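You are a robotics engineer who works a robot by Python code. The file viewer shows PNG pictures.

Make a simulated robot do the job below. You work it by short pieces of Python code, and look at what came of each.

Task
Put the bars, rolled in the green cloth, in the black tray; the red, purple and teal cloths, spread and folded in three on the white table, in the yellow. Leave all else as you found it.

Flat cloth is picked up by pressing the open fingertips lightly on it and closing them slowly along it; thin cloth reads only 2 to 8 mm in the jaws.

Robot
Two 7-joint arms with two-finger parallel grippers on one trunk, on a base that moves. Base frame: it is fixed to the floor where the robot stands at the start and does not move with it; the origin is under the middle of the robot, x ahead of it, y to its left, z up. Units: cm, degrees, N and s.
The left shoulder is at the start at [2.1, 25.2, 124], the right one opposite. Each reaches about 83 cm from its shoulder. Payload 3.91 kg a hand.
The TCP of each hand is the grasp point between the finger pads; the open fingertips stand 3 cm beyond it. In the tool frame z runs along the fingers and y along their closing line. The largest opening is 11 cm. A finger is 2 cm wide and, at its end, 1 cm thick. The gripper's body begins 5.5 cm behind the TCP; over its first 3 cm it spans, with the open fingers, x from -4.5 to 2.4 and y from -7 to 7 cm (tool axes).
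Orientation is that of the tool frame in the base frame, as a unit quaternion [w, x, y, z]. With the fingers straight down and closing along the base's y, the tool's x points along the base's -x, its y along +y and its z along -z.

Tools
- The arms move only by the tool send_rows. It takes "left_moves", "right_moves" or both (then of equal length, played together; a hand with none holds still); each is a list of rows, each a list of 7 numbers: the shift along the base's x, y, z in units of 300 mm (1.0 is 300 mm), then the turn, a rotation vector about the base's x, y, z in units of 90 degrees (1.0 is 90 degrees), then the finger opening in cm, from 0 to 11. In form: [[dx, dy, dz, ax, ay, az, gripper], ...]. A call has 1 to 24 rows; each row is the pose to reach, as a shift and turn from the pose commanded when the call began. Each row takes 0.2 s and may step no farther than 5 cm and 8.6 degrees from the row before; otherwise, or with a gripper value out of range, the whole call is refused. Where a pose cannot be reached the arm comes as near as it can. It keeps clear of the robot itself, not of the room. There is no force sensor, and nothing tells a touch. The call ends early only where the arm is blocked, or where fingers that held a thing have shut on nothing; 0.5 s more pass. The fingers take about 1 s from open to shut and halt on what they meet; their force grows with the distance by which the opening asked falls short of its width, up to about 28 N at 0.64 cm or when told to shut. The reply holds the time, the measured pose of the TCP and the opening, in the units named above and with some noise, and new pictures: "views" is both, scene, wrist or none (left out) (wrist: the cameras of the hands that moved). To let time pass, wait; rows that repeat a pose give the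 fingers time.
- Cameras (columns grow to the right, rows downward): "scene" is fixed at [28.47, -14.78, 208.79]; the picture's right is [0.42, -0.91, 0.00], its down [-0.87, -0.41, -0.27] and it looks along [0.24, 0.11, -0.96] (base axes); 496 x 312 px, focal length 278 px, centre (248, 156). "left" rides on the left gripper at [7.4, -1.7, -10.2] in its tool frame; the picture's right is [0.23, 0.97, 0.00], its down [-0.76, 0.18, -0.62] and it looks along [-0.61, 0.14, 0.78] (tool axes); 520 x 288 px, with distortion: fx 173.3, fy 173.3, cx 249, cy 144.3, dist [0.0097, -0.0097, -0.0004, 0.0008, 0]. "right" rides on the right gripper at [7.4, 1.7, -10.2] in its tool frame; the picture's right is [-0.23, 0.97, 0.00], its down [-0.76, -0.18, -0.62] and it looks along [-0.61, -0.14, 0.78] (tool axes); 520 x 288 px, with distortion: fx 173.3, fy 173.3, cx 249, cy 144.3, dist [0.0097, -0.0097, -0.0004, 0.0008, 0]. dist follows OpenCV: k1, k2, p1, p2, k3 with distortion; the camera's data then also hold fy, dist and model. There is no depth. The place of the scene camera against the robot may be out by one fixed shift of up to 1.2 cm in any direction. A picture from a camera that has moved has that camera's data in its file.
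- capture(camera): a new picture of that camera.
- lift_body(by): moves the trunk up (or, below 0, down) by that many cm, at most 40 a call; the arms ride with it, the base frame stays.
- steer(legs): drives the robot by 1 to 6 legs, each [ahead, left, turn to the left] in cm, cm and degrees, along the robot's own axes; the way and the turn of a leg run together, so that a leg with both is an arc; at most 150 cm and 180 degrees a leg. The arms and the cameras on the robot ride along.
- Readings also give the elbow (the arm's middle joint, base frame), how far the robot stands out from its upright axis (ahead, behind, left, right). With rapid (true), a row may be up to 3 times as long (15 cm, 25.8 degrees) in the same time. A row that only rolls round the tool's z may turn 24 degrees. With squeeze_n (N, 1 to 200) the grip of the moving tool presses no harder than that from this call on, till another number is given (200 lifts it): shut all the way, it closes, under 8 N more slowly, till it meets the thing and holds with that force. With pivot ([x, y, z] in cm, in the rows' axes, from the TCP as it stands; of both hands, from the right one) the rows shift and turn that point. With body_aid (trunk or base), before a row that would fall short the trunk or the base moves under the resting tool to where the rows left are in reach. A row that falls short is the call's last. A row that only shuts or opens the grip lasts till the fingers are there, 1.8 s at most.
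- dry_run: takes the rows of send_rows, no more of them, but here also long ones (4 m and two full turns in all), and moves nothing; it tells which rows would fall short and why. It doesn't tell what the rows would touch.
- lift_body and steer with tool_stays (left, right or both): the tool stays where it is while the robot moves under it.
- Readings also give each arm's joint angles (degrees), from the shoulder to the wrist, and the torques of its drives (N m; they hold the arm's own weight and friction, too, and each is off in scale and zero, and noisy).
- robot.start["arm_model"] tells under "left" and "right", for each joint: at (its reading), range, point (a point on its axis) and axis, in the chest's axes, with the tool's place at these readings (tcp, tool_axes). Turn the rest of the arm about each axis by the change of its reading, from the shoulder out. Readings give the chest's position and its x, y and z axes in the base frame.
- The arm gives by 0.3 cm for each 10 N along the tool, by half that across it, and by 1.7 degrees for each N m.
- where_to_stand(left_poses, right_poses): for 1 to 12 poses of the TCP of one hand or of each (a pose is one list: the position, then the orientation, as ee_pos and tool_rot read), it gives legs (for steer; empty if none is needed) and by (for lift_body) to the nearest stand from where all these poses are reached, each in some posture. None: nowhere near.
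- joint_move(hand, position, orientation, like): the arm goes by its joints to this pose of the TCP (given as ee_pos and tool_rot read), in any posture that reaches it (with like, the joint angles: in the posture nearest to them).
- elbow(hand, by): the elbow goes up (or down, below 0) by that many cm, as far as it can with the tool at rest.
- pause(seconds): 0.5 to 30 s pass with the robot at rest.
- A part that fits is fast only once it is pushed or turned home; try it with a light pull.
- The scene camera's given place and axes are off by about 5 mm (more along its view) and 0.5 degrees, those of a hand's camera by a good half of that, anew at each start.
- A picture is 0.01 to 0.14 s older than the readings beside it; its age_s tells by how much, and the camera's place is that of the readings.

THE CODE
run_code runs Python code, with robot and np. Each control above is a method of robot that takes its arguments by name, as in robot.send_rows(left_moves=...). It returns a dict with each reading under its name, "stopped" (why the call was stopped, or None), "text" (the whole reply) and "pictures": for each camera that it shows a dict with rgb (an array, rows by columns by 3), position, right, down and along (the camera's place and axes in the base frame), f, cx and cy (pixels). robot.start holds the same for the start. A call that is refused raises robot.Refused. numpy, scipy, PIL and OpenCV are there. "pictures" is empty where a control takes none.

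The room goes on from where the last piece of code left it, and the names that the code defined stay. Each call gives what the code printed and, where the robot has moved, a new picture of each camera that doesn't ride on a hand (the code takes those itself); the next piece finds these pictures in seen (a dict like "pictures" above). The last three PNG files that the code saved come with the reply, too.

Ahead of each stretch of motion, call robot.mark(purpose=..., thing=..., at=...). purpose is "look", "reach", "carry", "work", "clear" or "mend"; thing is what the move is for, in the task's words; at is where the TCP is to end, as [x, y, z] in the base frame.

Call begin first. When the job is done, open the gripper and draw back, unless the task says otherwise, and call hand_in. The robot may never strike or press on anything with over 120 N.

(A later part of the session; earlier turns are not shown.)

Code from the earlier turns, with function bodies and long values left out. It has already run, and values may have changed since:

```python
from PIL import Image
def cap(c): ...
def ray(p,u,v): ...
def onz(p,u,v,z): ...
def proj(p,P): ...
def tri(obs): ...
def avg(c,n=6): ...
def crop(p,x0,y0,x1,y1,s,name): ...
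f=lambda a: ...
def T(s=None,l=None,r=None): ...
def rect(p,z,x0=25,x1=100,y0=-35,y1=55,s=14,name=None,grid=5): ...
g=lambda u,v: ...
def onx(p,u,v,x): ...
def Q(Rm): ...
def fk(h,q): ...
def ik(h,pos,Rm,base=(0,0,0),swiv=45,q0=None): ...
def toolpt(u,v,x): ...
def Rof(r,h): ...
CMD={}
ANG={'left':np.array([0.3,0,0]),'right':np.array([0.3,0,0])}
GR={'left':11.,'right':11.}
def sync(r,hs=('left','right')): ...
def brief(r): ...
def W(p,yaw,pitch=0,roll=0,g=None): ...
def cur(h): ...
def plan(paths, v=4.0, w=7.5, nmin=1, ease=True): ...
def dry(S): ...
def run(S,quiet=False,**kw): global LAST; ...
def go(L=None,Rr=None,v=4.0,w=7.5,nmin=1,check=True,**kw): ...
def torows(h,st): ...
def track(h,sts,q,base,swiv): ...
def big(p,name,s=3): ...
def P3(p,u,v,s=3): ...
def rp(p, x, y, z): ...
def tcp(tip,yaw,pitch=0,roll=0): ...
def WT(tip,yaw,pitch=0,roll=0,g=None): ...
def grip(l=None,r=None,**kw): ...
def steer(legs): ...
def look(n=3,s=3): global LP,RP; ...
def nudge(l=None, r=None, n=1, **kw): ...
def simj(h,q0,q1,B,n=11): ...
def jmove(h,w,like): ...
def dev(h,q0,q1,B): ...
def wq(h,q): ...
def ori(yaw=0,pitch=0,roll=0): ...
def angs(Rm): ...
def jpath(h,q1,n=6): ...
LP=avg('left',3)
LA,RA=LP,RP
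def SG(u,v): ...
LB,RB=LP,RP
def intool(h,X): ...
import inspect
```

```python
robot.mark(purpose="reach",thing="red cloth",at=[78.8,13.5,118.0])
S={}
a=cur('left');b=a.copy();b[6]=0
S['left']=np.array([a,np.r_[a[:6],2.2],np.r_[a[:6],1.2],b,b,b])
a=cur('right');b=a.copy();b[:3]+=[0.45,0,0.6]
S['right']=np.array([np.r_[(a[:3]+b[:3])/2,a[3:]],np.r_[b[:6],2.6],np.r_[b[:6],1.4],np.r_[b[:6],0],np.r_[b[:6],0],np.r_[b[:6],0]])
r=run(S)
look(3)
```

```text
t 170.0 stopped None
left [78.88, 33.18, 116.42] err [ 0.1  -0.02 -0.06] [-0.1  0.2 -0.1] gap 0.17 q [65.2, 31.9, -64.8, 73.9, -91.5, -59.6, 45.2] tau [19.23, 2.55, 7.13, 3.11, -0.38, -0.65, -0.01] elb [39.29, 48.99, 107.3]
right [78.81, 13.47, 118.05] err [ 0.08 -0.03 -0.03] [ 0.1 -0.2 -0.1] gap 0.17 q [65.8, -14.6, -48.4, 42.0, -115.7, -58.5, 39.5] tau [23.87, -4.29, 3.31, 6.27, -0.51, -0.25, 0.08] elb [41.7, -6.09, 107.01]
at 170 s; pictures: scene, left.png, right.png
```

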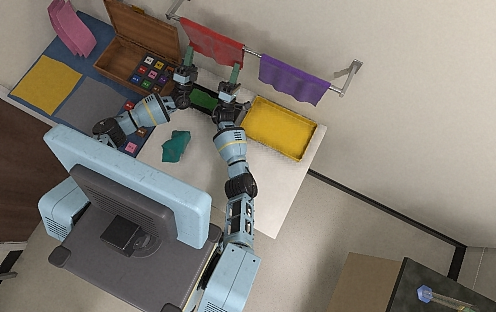

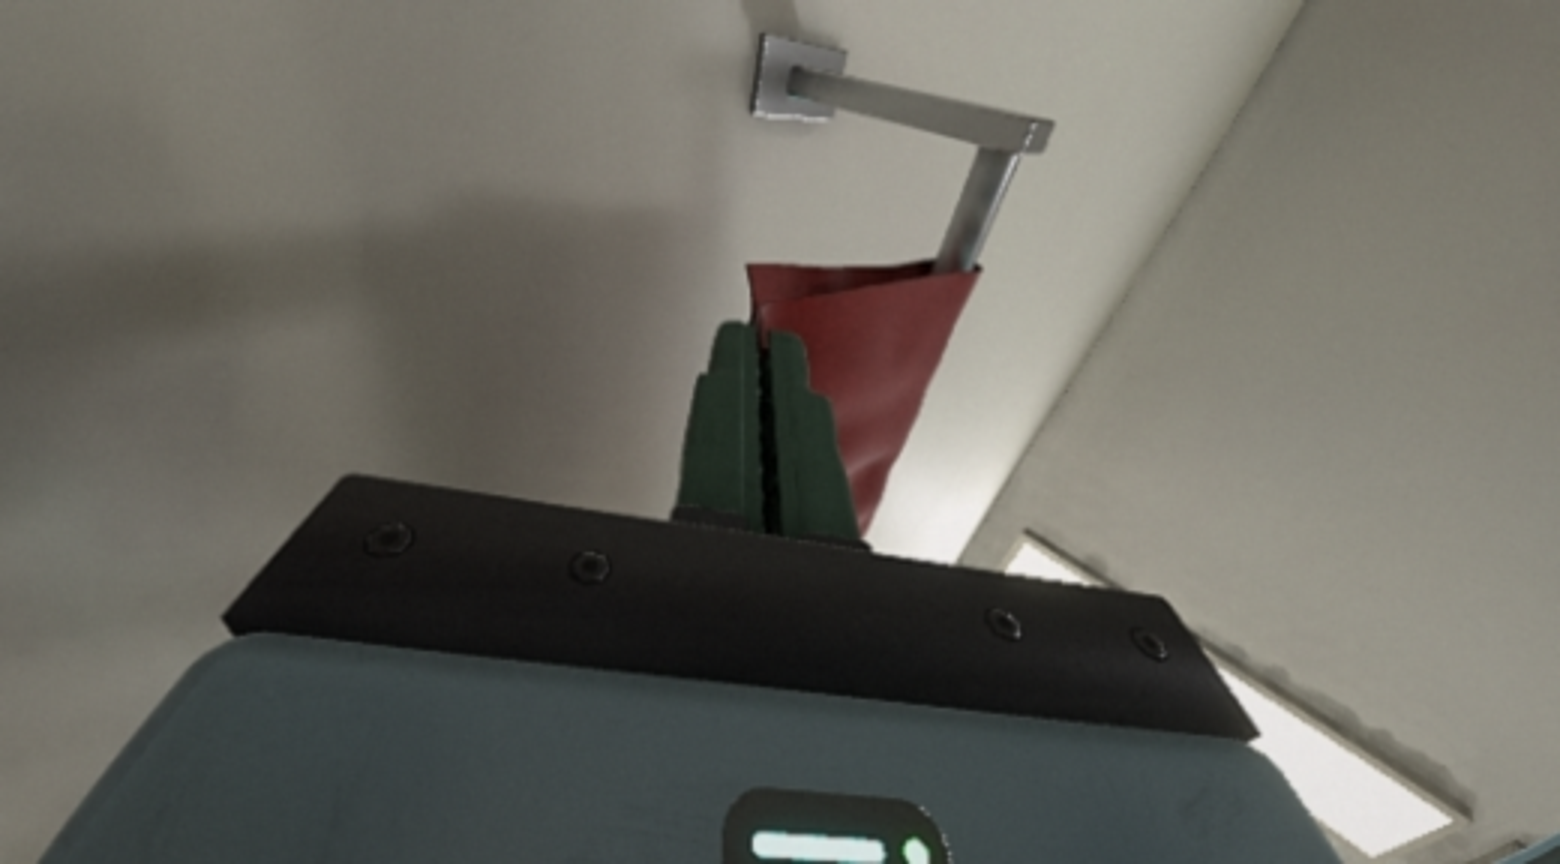

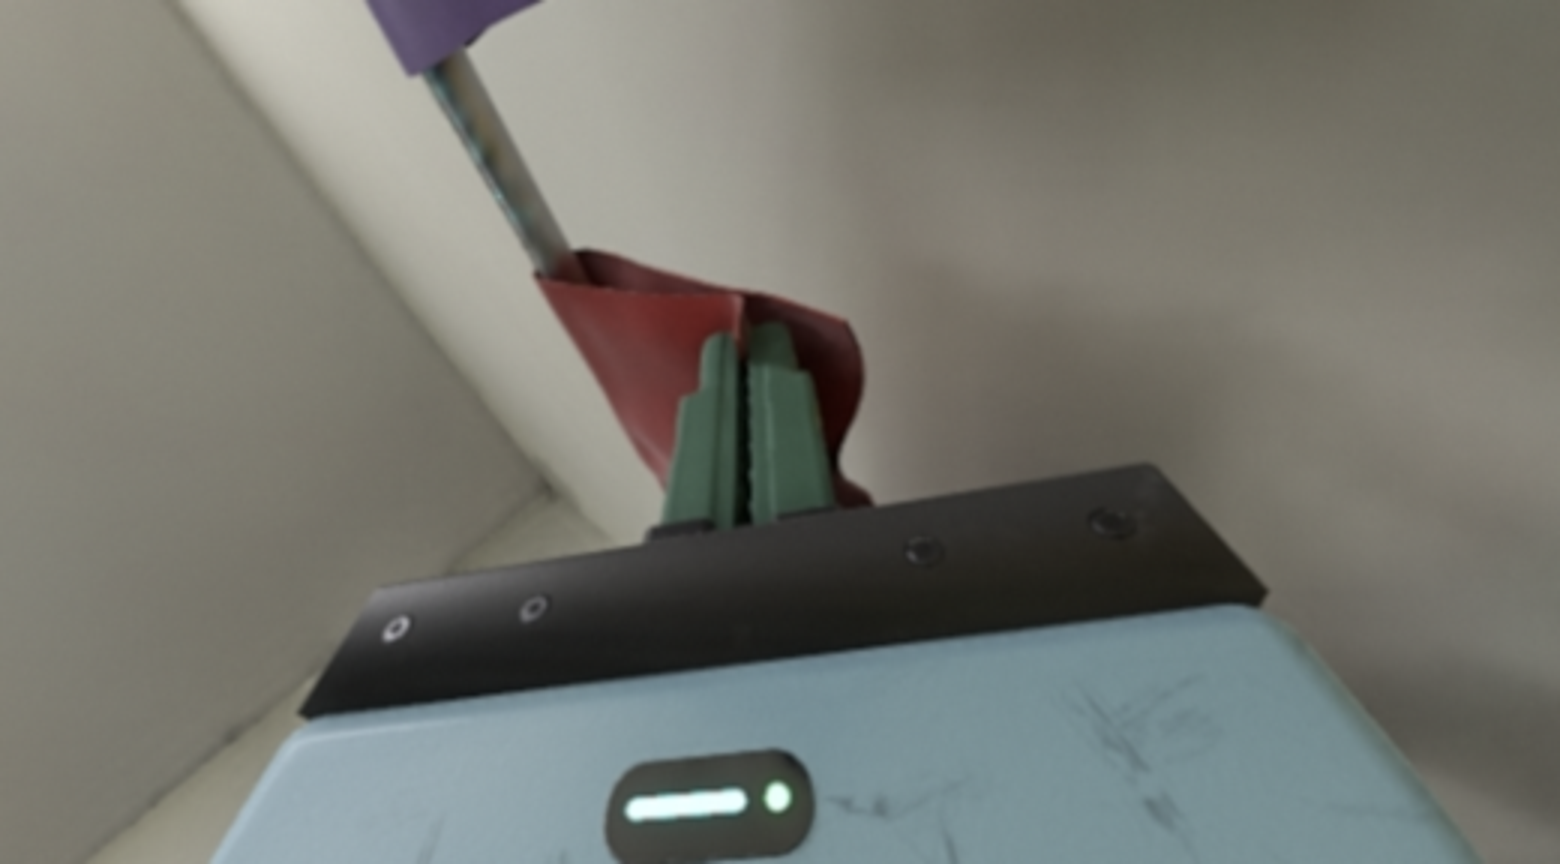

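```python
robot.mark(purpose="carry",thing="red cloth",at=[63,12,119])
L=[WT([70,32.8,120.5],269,95),WT([57,30,121],270,42),WT([59,20,119],270,30),WT([64.5,12,116.5],270,25)]
Rr=[WT([70.2,12.9,120.8],-271,95),WT([57.4,9.9,121],-270,42),WT([59.4,-0.3,119],-270,30),WT([64.9,-8.3,116.5],-270,25)]
r=go(L=L,Rr=Rr,v=[3,3,2.5,2],w=7)
look(3)
big(cap('scene'),'scene.png',3)
```

```text
dry 24 rows: left hand would fall short: row 21, 22, 23, 24 (row 21: the arm would meet the other arm; short by 0.4 cm and 0.0 degrees; another posture of the arm reaches the last pose; with body_aid the robot looks for a place from which the rows are in reach)
Traceback (most recent call last):
  File "code77", line 4, in <module>
    r=go(L=L,Rr=Rr,v=[3,3,2.5,2],w=7)
  File "code9", line 65, in go
    if check and not dry(S): raise RuntimeError('dry')
                             ^^^^^^^^^^^^^^^^^^^^^^^^^
RuntimeError: dry
at 170 s; pictures: scene
```

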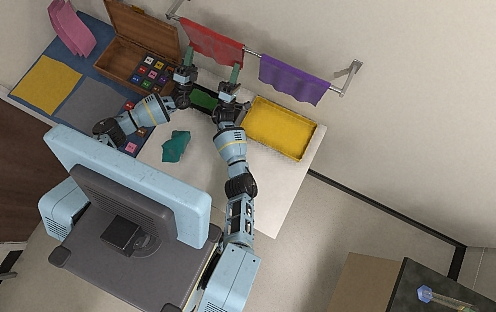

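```python
for yc,ro in [(2,0),(6,0),(8,0),(2,8),(6,8)]:
    L=[WT([70,32.8,120.5],269,95),WT([57,30,121],270,42),WT([59,(30+yc+10)/2,119],270,30,-ro/2),WT([64.5,yc+10,116.5],270,25,-ro)]
    Rr=[WT([70.2,12.9,120.8],-271,95),WT([57.4,9.9,121],-270,42),WT([59.4,(30+yc+10)/2-20.2,119],-270,30,ro/2),WT([64.9,yc-10.3,116.5],-270,25,ro)]
    print(yc,ro);dry(plan({'left':L,'right':Rr},[3,3,2.5,2],7))
print(LAST.keys())
```

```text
2 0
dry 24 rows: left hand would fall short: row 21, 22, 23, 24 (row 21: the arm would meet the other arm; short by 0.5 cm and 0.0 degrees; another posture of the arm reaches the last pose; with body_aid the robot looks for a place from which the rows are in reach)
6 0
dry 22 rows: every row is in reach
8 0
dry 21 rows: every row is in reach
2 8
dry 24 rows: every row is in reach
6 8
dry 22 rows: every row is in reach
dict_keys(['stopped', 'text', 't', 'left_ee_pos', 'left_tool_rot', 'left_finger_gap', 'left_joint angles', 'left_joint torques', 'left_elbow', 'right_ee_pos', 'right_tool_rot', 'right_finger_gap', 'right_joint angles', 'right_joint torques', 'right_elbow', "left joints allow a turn about the tool's z of", "right joints allow a turn about the tool's z of", 'trunk travel left (down, up)', 'robot x, y, heading', 'stands out', 'chest position', 'chest axes', 'pictures'])
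at 170 s; pictures: scene
```

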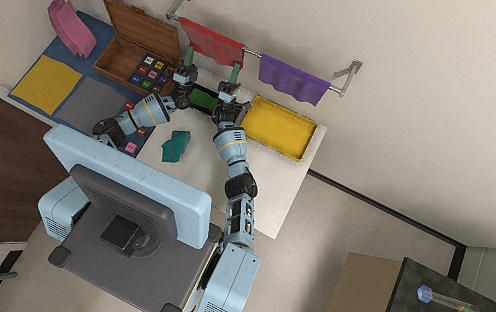

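```python
robot.mark(purpose="carry",thing="red cloth",at=[63,16,119])
yc=6
L=[WT([70,32.8,120.5],269,95),WT([57,30,121],270,42),WT([59,(30+yc+10)/2,119],270,30),WT([64.5,yc+10,116.5],270,25)]
Rr=[WT([70.2,12.9,120.8],-271,95),WT([57.4,9.9,121],-270,42),WT([59.4,(30+yc+10)/2-20.2,119],-270,30),WT([64.9,yc-10.3,116.5],-270,25)]
r=go(L=L,Rr=Rr,v=[3,3,2.5,2],w=7)
look(3)
big(cap('scene'),'scene.png',3)
```

```text
dry 22 rows: every row is in reach
t 176.8 stopped None
left [63.27, 15.99, 119.21] err [ 0.04 -0.01 -0.01] [ 0.1 -0.2  0. ] gap 0.17 q [109.2, 23.6, -77.3, 100.2, 74.3, -97.7, -16.6] tau [18.75, 0.33, 8.18, -0.94, -0.36, 0.06, 0.0] elb [46.17, 44.4, 128.5]
right [63.73, -4.28, 119.25] err [0.1  0.02 0.03] [-0.3 -0.4  0. ] gap 0.17 q [112.7, 32.8, -81.8, 104.1, 77.7, -93.4, -19.7] tau [20.97, -0.02, 9.1, -1.75, -0.43, 0.15, 0.0] elb [44.21, -32.11, 129.91]
at 179 s; pictures: scene, left.png, right.png, scene.png
```

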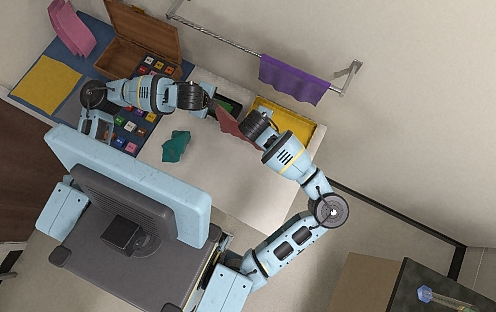

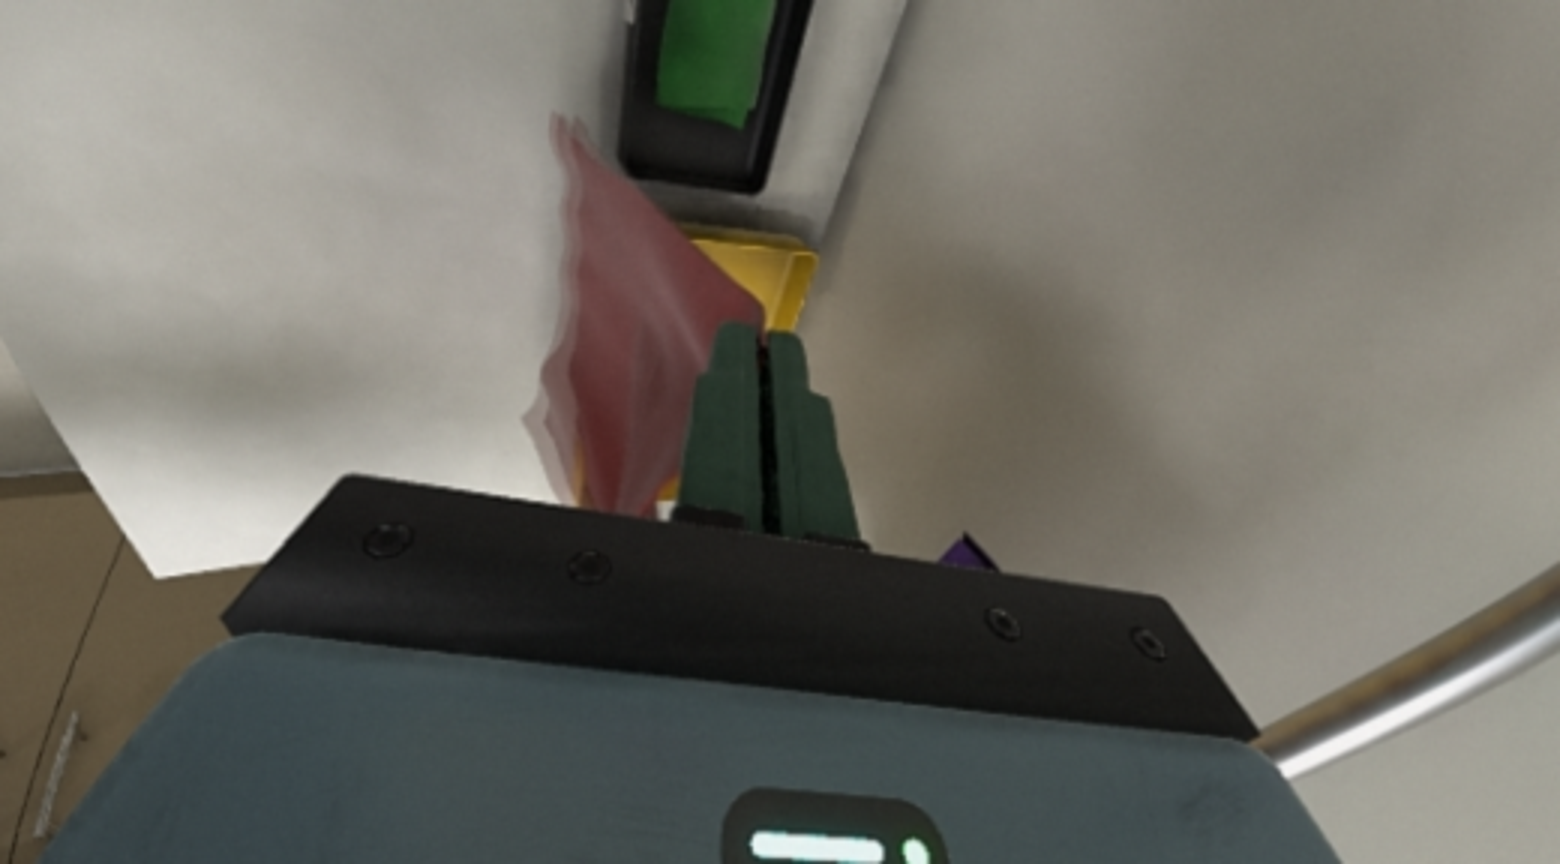

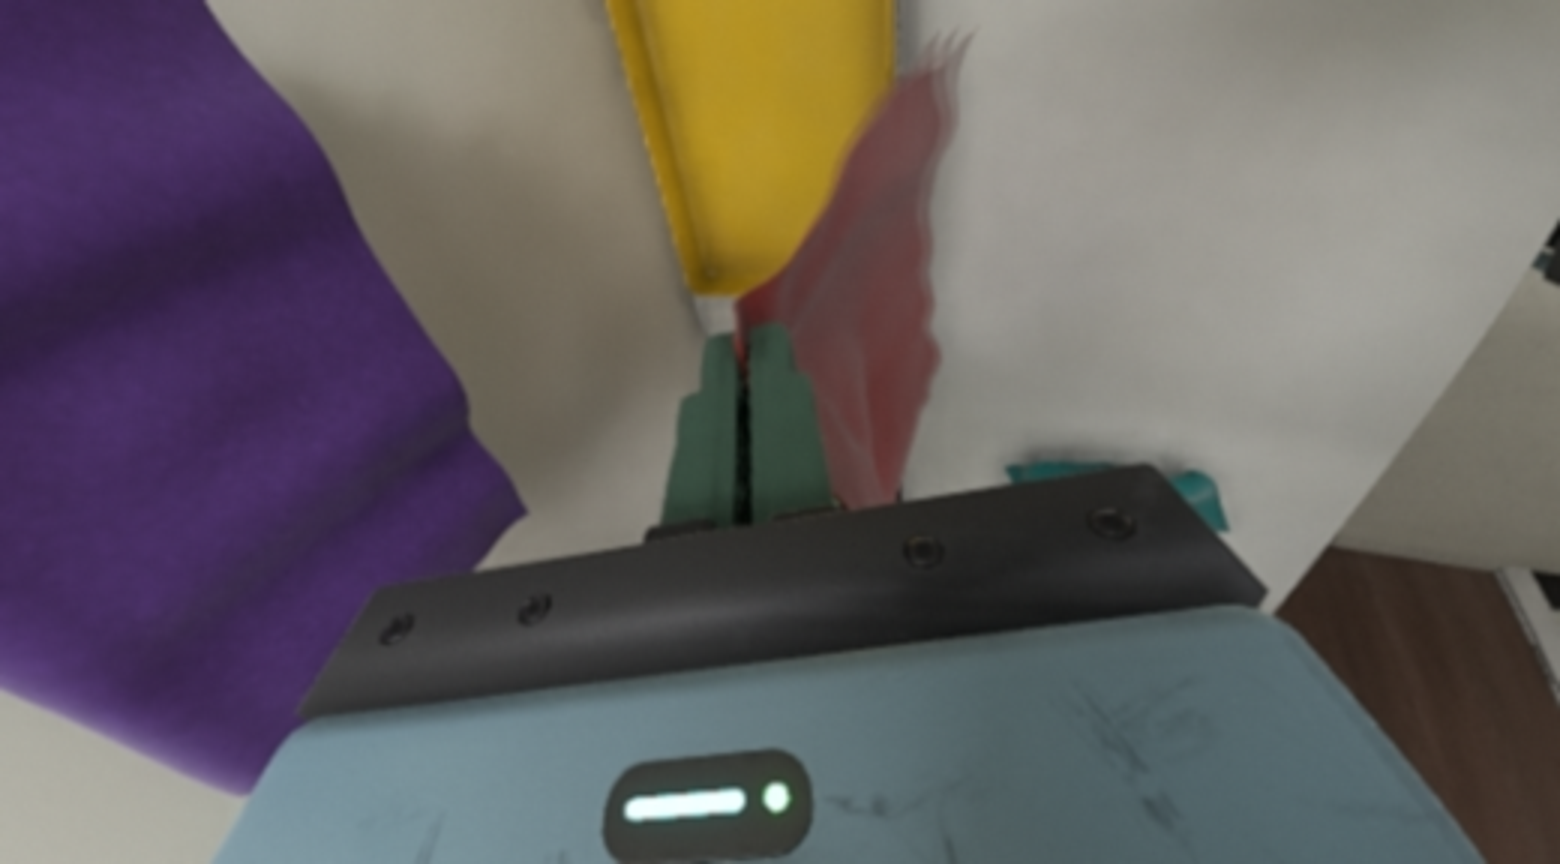

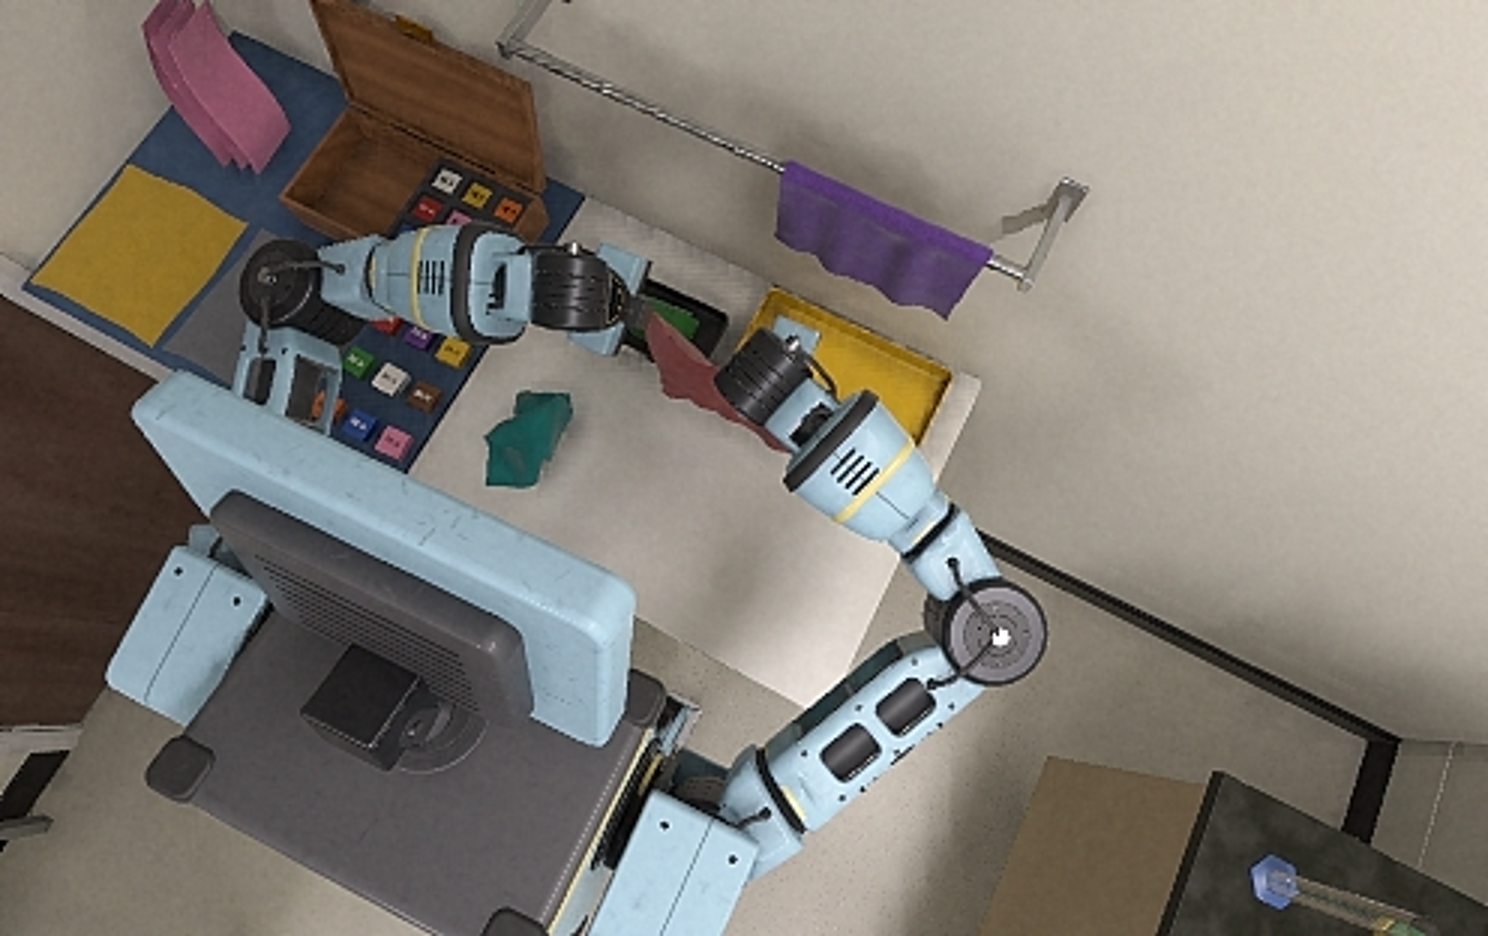

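```python
LP=cap('left');RP=cap('right');SP=cap('scene');big(LP,'left.png',3);big(RP,'right.png',3);crop(SP,190,90,290,170,12,'sc.png')
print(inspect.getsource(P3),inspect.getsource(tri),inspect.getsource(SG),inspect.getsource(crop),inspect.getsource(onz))
```

```text
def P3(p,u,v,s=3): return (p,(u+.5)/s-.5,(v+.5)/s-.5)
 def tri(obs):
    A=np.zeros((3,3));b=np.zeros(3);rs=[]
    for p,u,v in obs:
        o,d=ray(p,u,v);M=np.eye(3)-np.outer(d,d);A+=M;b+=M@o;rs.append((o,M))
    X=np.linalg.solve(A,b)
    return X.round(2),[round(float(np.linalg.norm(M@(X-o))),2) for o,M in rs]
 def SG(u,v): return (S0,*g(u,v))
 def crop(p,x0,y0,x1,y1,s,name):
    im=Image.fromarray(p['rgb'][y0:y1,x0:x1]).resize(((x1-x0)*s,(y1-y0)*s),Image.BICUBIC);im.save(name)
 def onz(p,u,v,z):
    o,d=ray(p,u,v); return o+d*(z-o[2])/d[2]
at 179 s; pictures: left.png, right.png, sc.png
```

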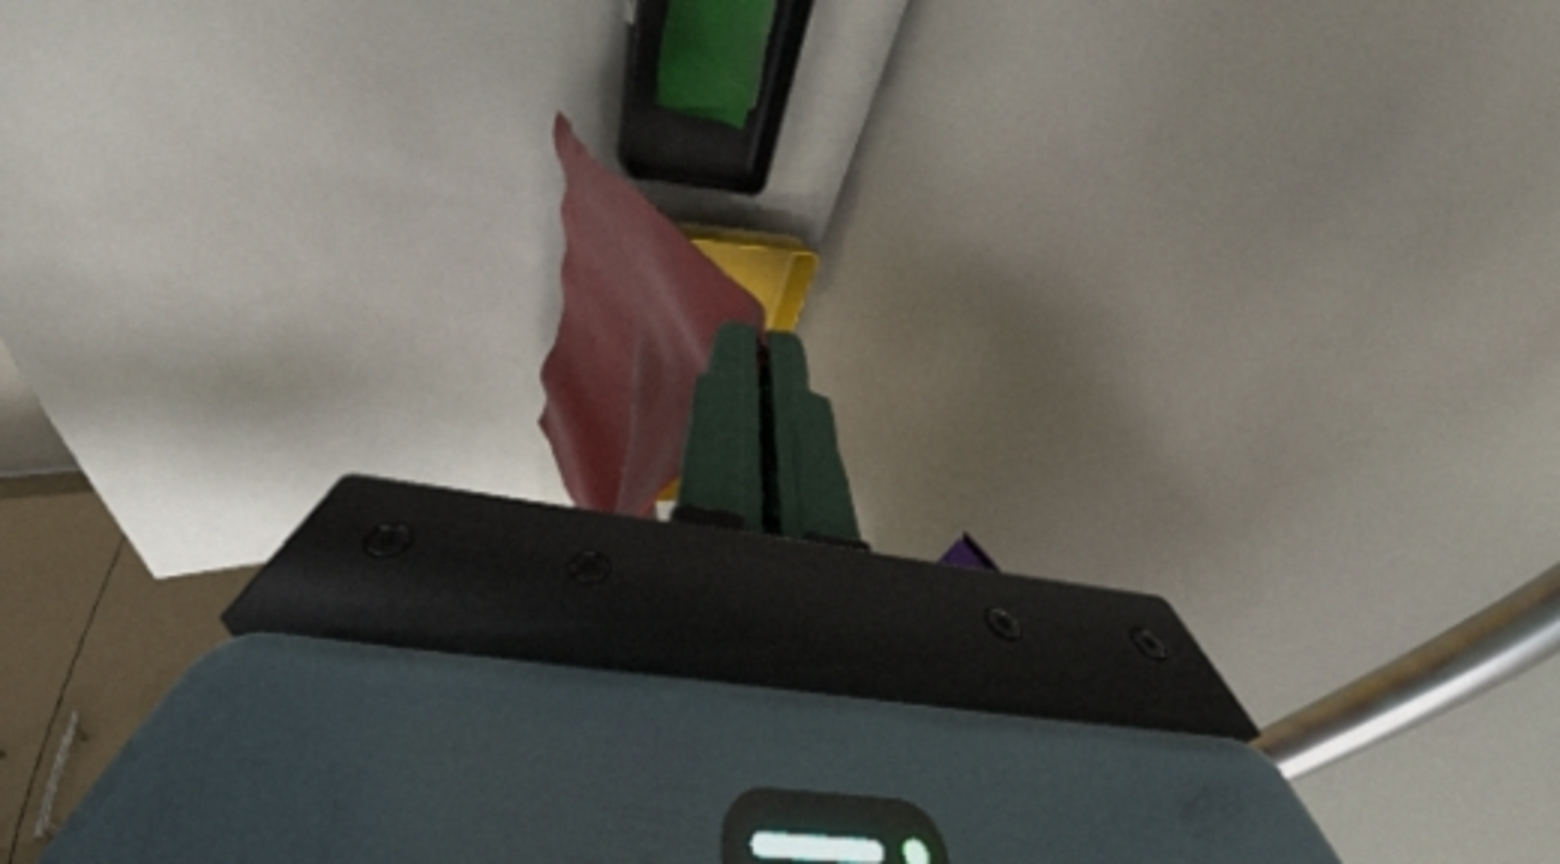

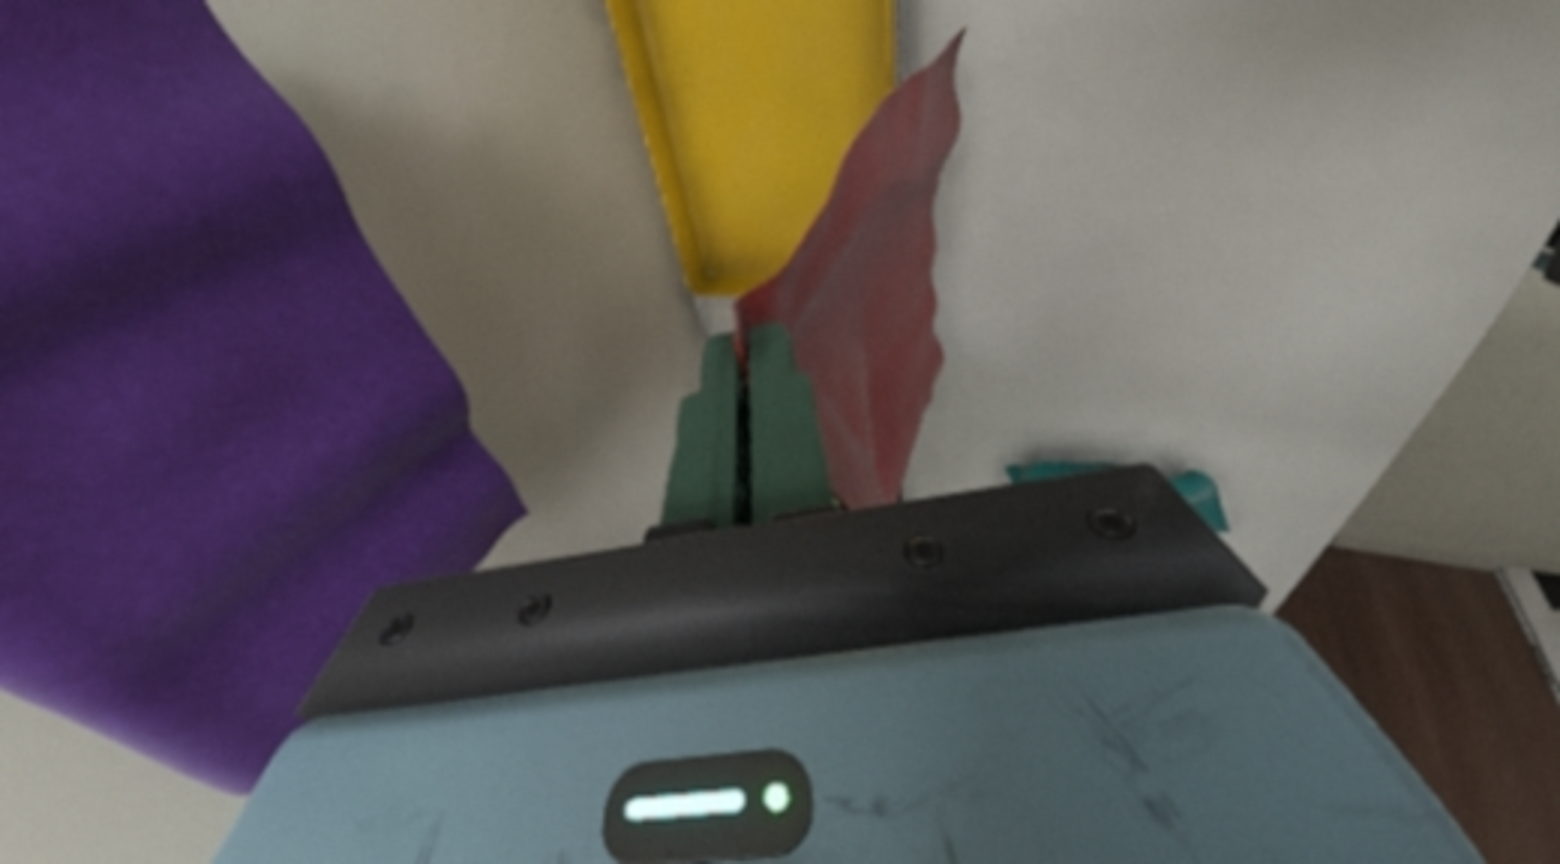

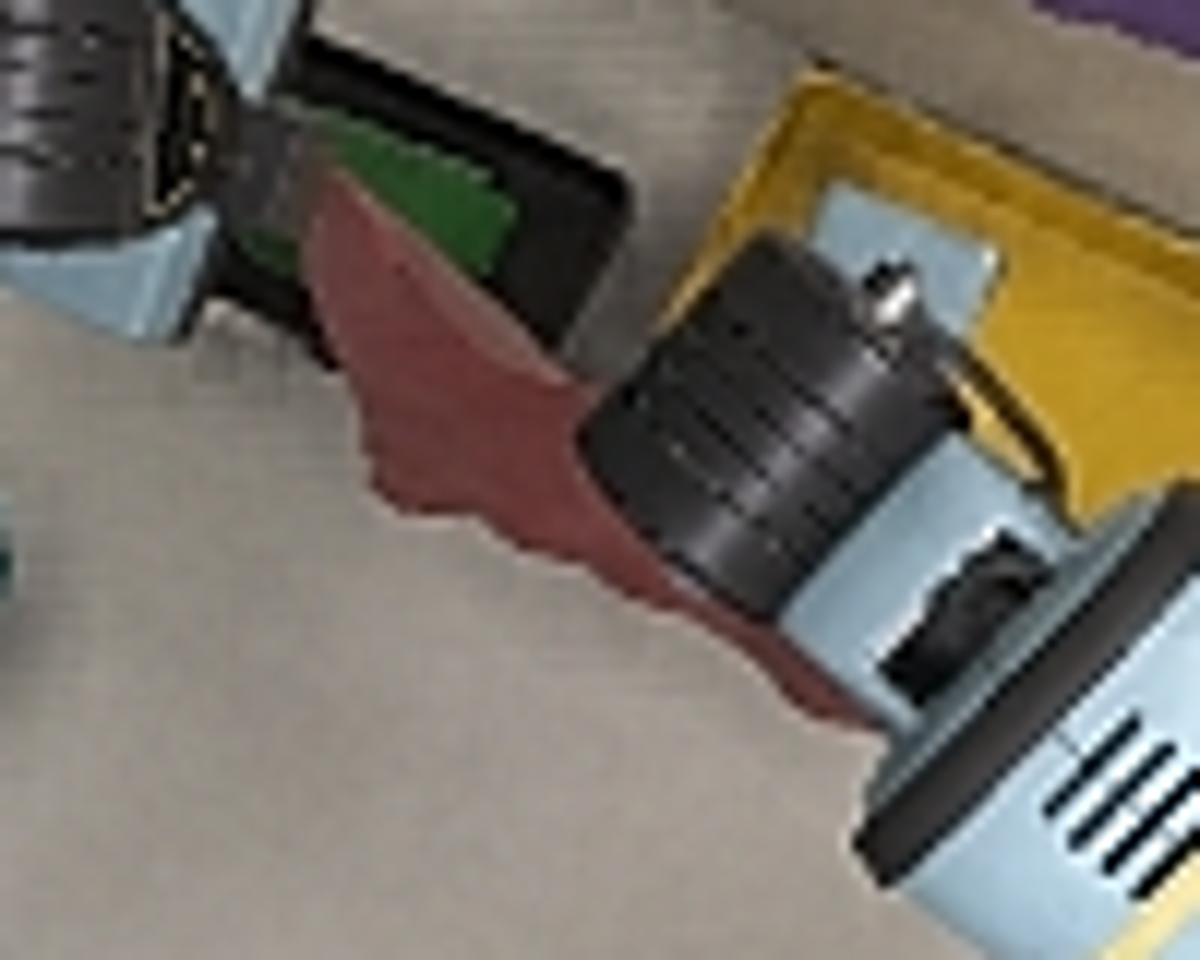

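```python
print('left-bottom',tri([P3(LP,560,112),P3(RP,943,358)]))
print('right-bottom',tri([P3(LP,540,422),P3(RP,966,28)]))
print(tri([P3(LP,560,112),(SP,190+372/12-.5,90+485/12-.5)]))
print('purple LF',tri([P3(LP,967,533),P3(RP,527,513)]))
```

```text
left-bottom (array([64.68, 15.62, 85.55]), [0.0, 0.0])
right-bottom (array([62.73, -8.51, 88.97]), [0.18, 0.18])
(array([64.38, 16.07, 88.32]), [0.19, 0.19])
purple LF (array([ 79.9 ,   5.06, 117.76]), [0.17, 0.17])
at 179 s; pictures: none, as the robot has not moved
```

```python
robot.mark(purpose="carry",thing="red cloth",at=[36,16,88.7])
def pair(pts,yl,yr,dx=0.4,dz=0.0):
    L=[WT([x,yl,z],270,p) for x,z,p in pts];Rr=[WT([x+dx,yr,z+dz],-270,p) for x,z,p in pts];return L,Rr
L,Rr=pair([(65.5,114.3,22),(61.5,110,20),(52,100.5,14),(42,91,6),(38,87.3,2),(35.8,85.8,0)],16,-4.5)
r=go(L=L,Rr=Rr,v=[1.8,2.5,3,3,2,1.3],w=7)
look(3)
big(cap('scene'),'scene.png',3)
```

```text
dry 18 rows: every row is in reach
t 182.9 stopped None
left [35.88, 15.95, 88.87] err [ 0.08 -0.05  0.07] [0.1 0.1 0.2] gap 0.21 q [74.7, 26.8, -99.7, 131.4, 57.1, -90.2, 16.5] tau [11.67, -0.52, 5.13, 2.74, 0.33, -0.03, -0.05] elb [42.1, 46.21, 109.39]
right [36.34, -4.49, 88.75] err [ 0.14  0.01 -0.05] [-0.  -0.  -0.1] gap 0.17 q [78.9, 37.7, -104.5, 136.3, 56.4, -84.6, 13.1] tau [14.03, 1.53, 7.31, 3.65, -0.03, 0.05, 0.09] elb [40.71, -34.71, 112.3]
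at 183 s; pictures: scene, left.png, right.png, scene.png
```

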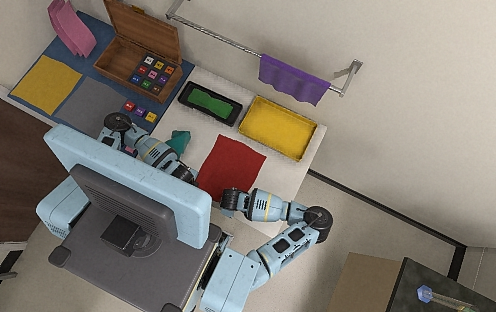

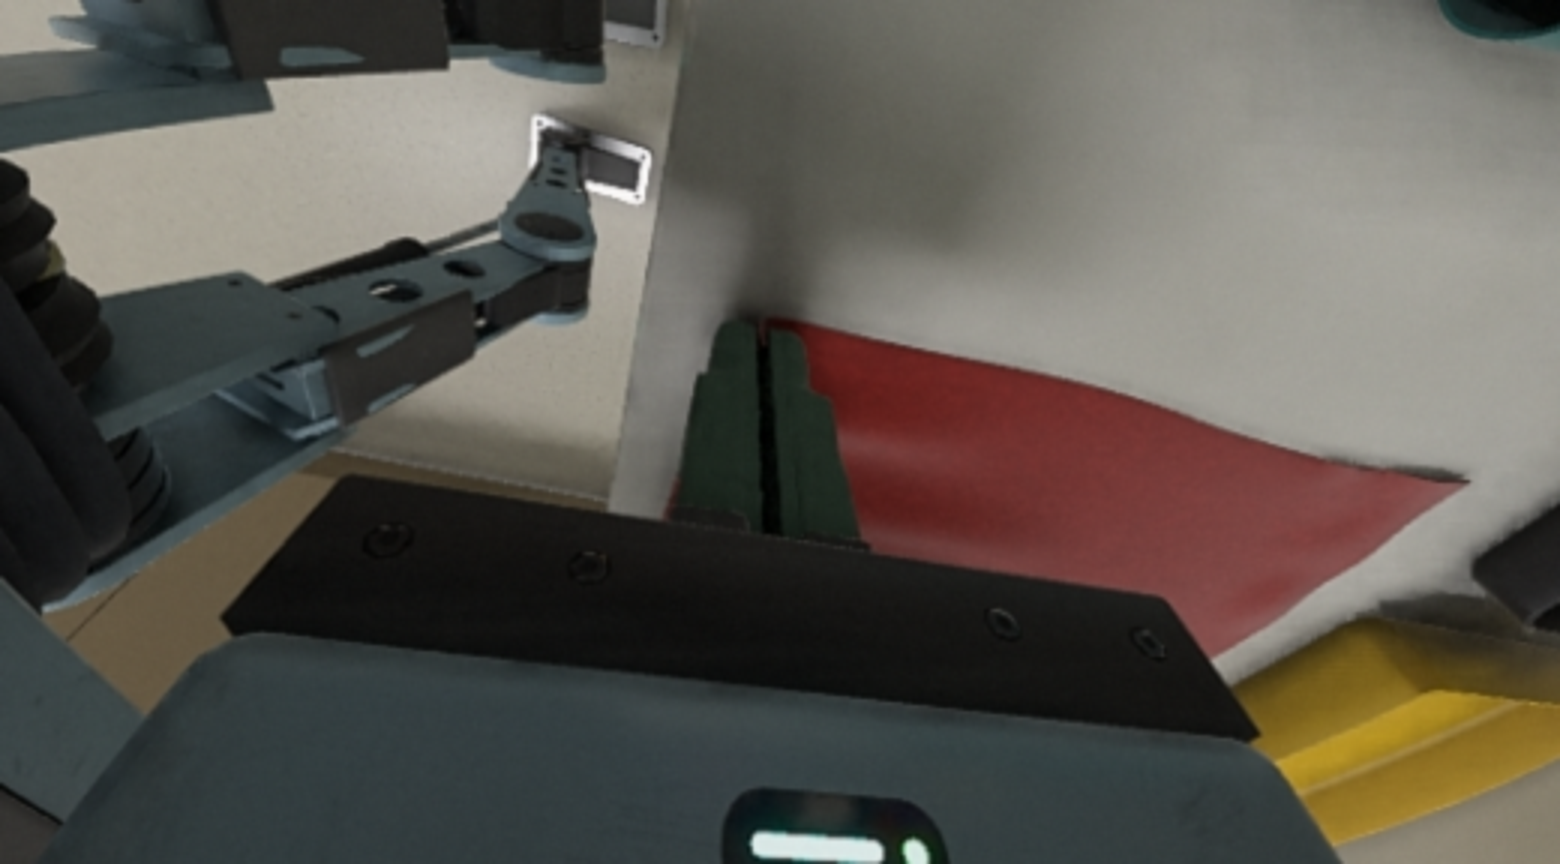

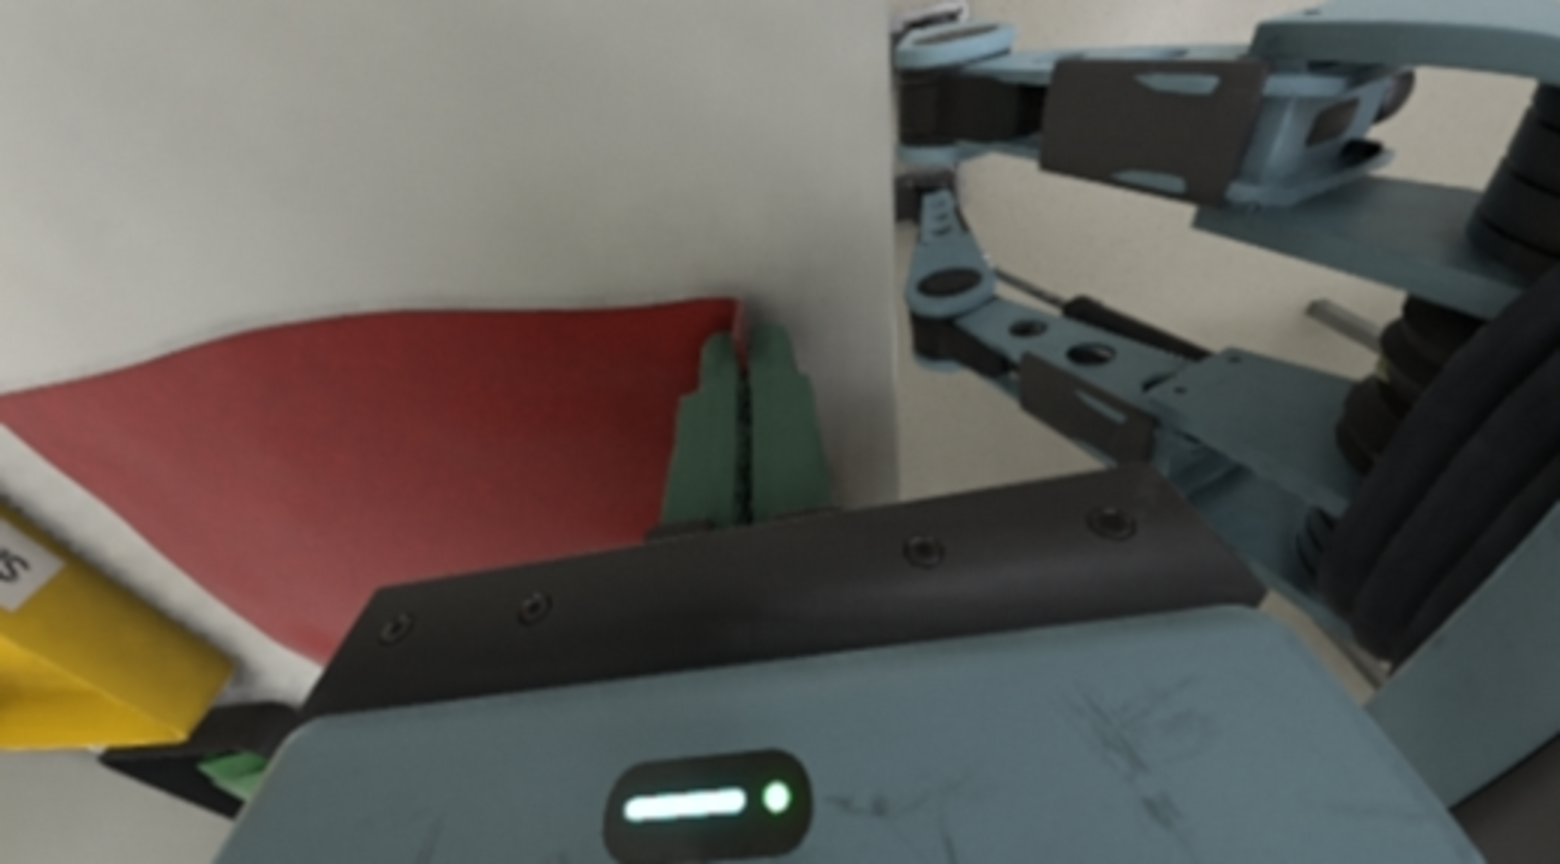

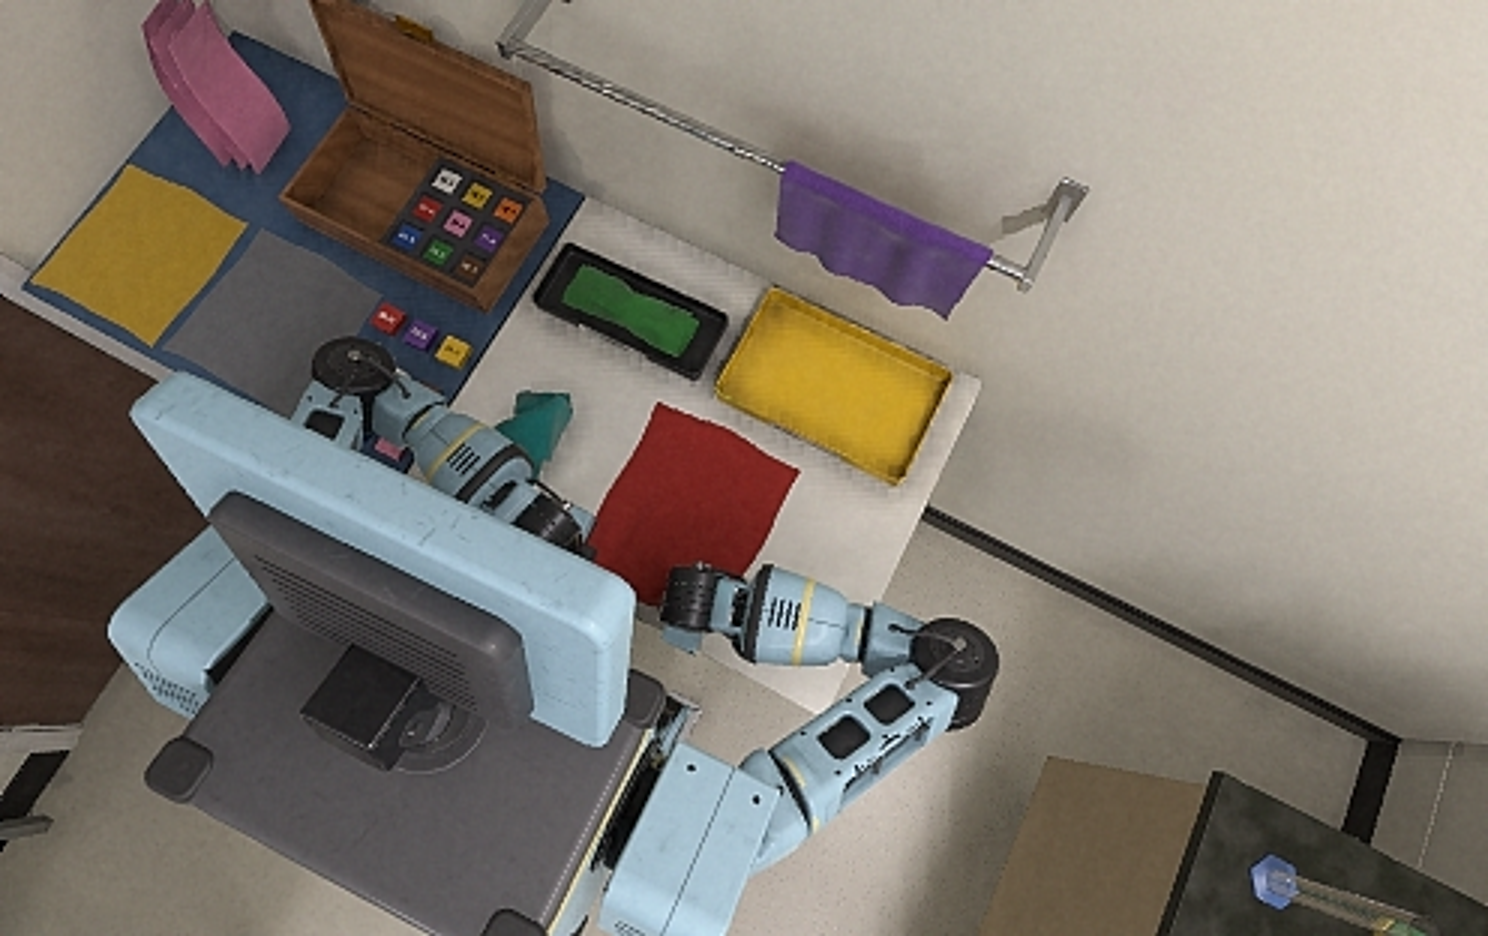

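```python
robot.mark(purpose="clear",thing="red cloth",at=[35.2,16,89.6])
r=nudge(l=(-0.6,0,0.8,4.4),r=(-0.4,0,0.8,4.4),n=4)
look(3)
SP=avg('scene',3)
a=rect(SP,85,28,72,-16,26,s=16);b=rect(LP,85,28,72,-16,26,s=16);c=rect(RP,85,28,72,-16,26,s=16)
def hcat(ims,name):
    o=Image.new('RGB',(sum(i.width for i in ims),max(i.height for i in ims)));x=0
    for i in ims:o.paste(i,(x,0));x+=i.width
    o.save(name)
hcat([b,a,c],'maps.png')
```

```text
t 184.0 stopped None
left [35.2, 15.97, 89.53] err [ 0.   -0.03 -0.07] [-0.2 -0.  -0.2] gap 4.38 q [74.9, 26.7, -99.5, 133.0, 57.4, -91.3, 17.6] tau [12.53, 0.13, 5.95, 3.08, 0.01, -0.17, 0.04] elb [42.19, 46.11, 109.41]
right [35.86, -4.52, 89.54] err [ 0.06 -0.02 -0.06] [-0.  -0.  -0.1] gap 4.38 q [79.3, 37.8, -104.1, 137.9, 56.9, -85.6, 14.2] tau [14.86, 2.09, 6.58, 3.47, -0.06, -0.02, 0.08] elb [40.8, -34.7, 112.5]
at 184 s; pictures: scene, left.png, right.png
```

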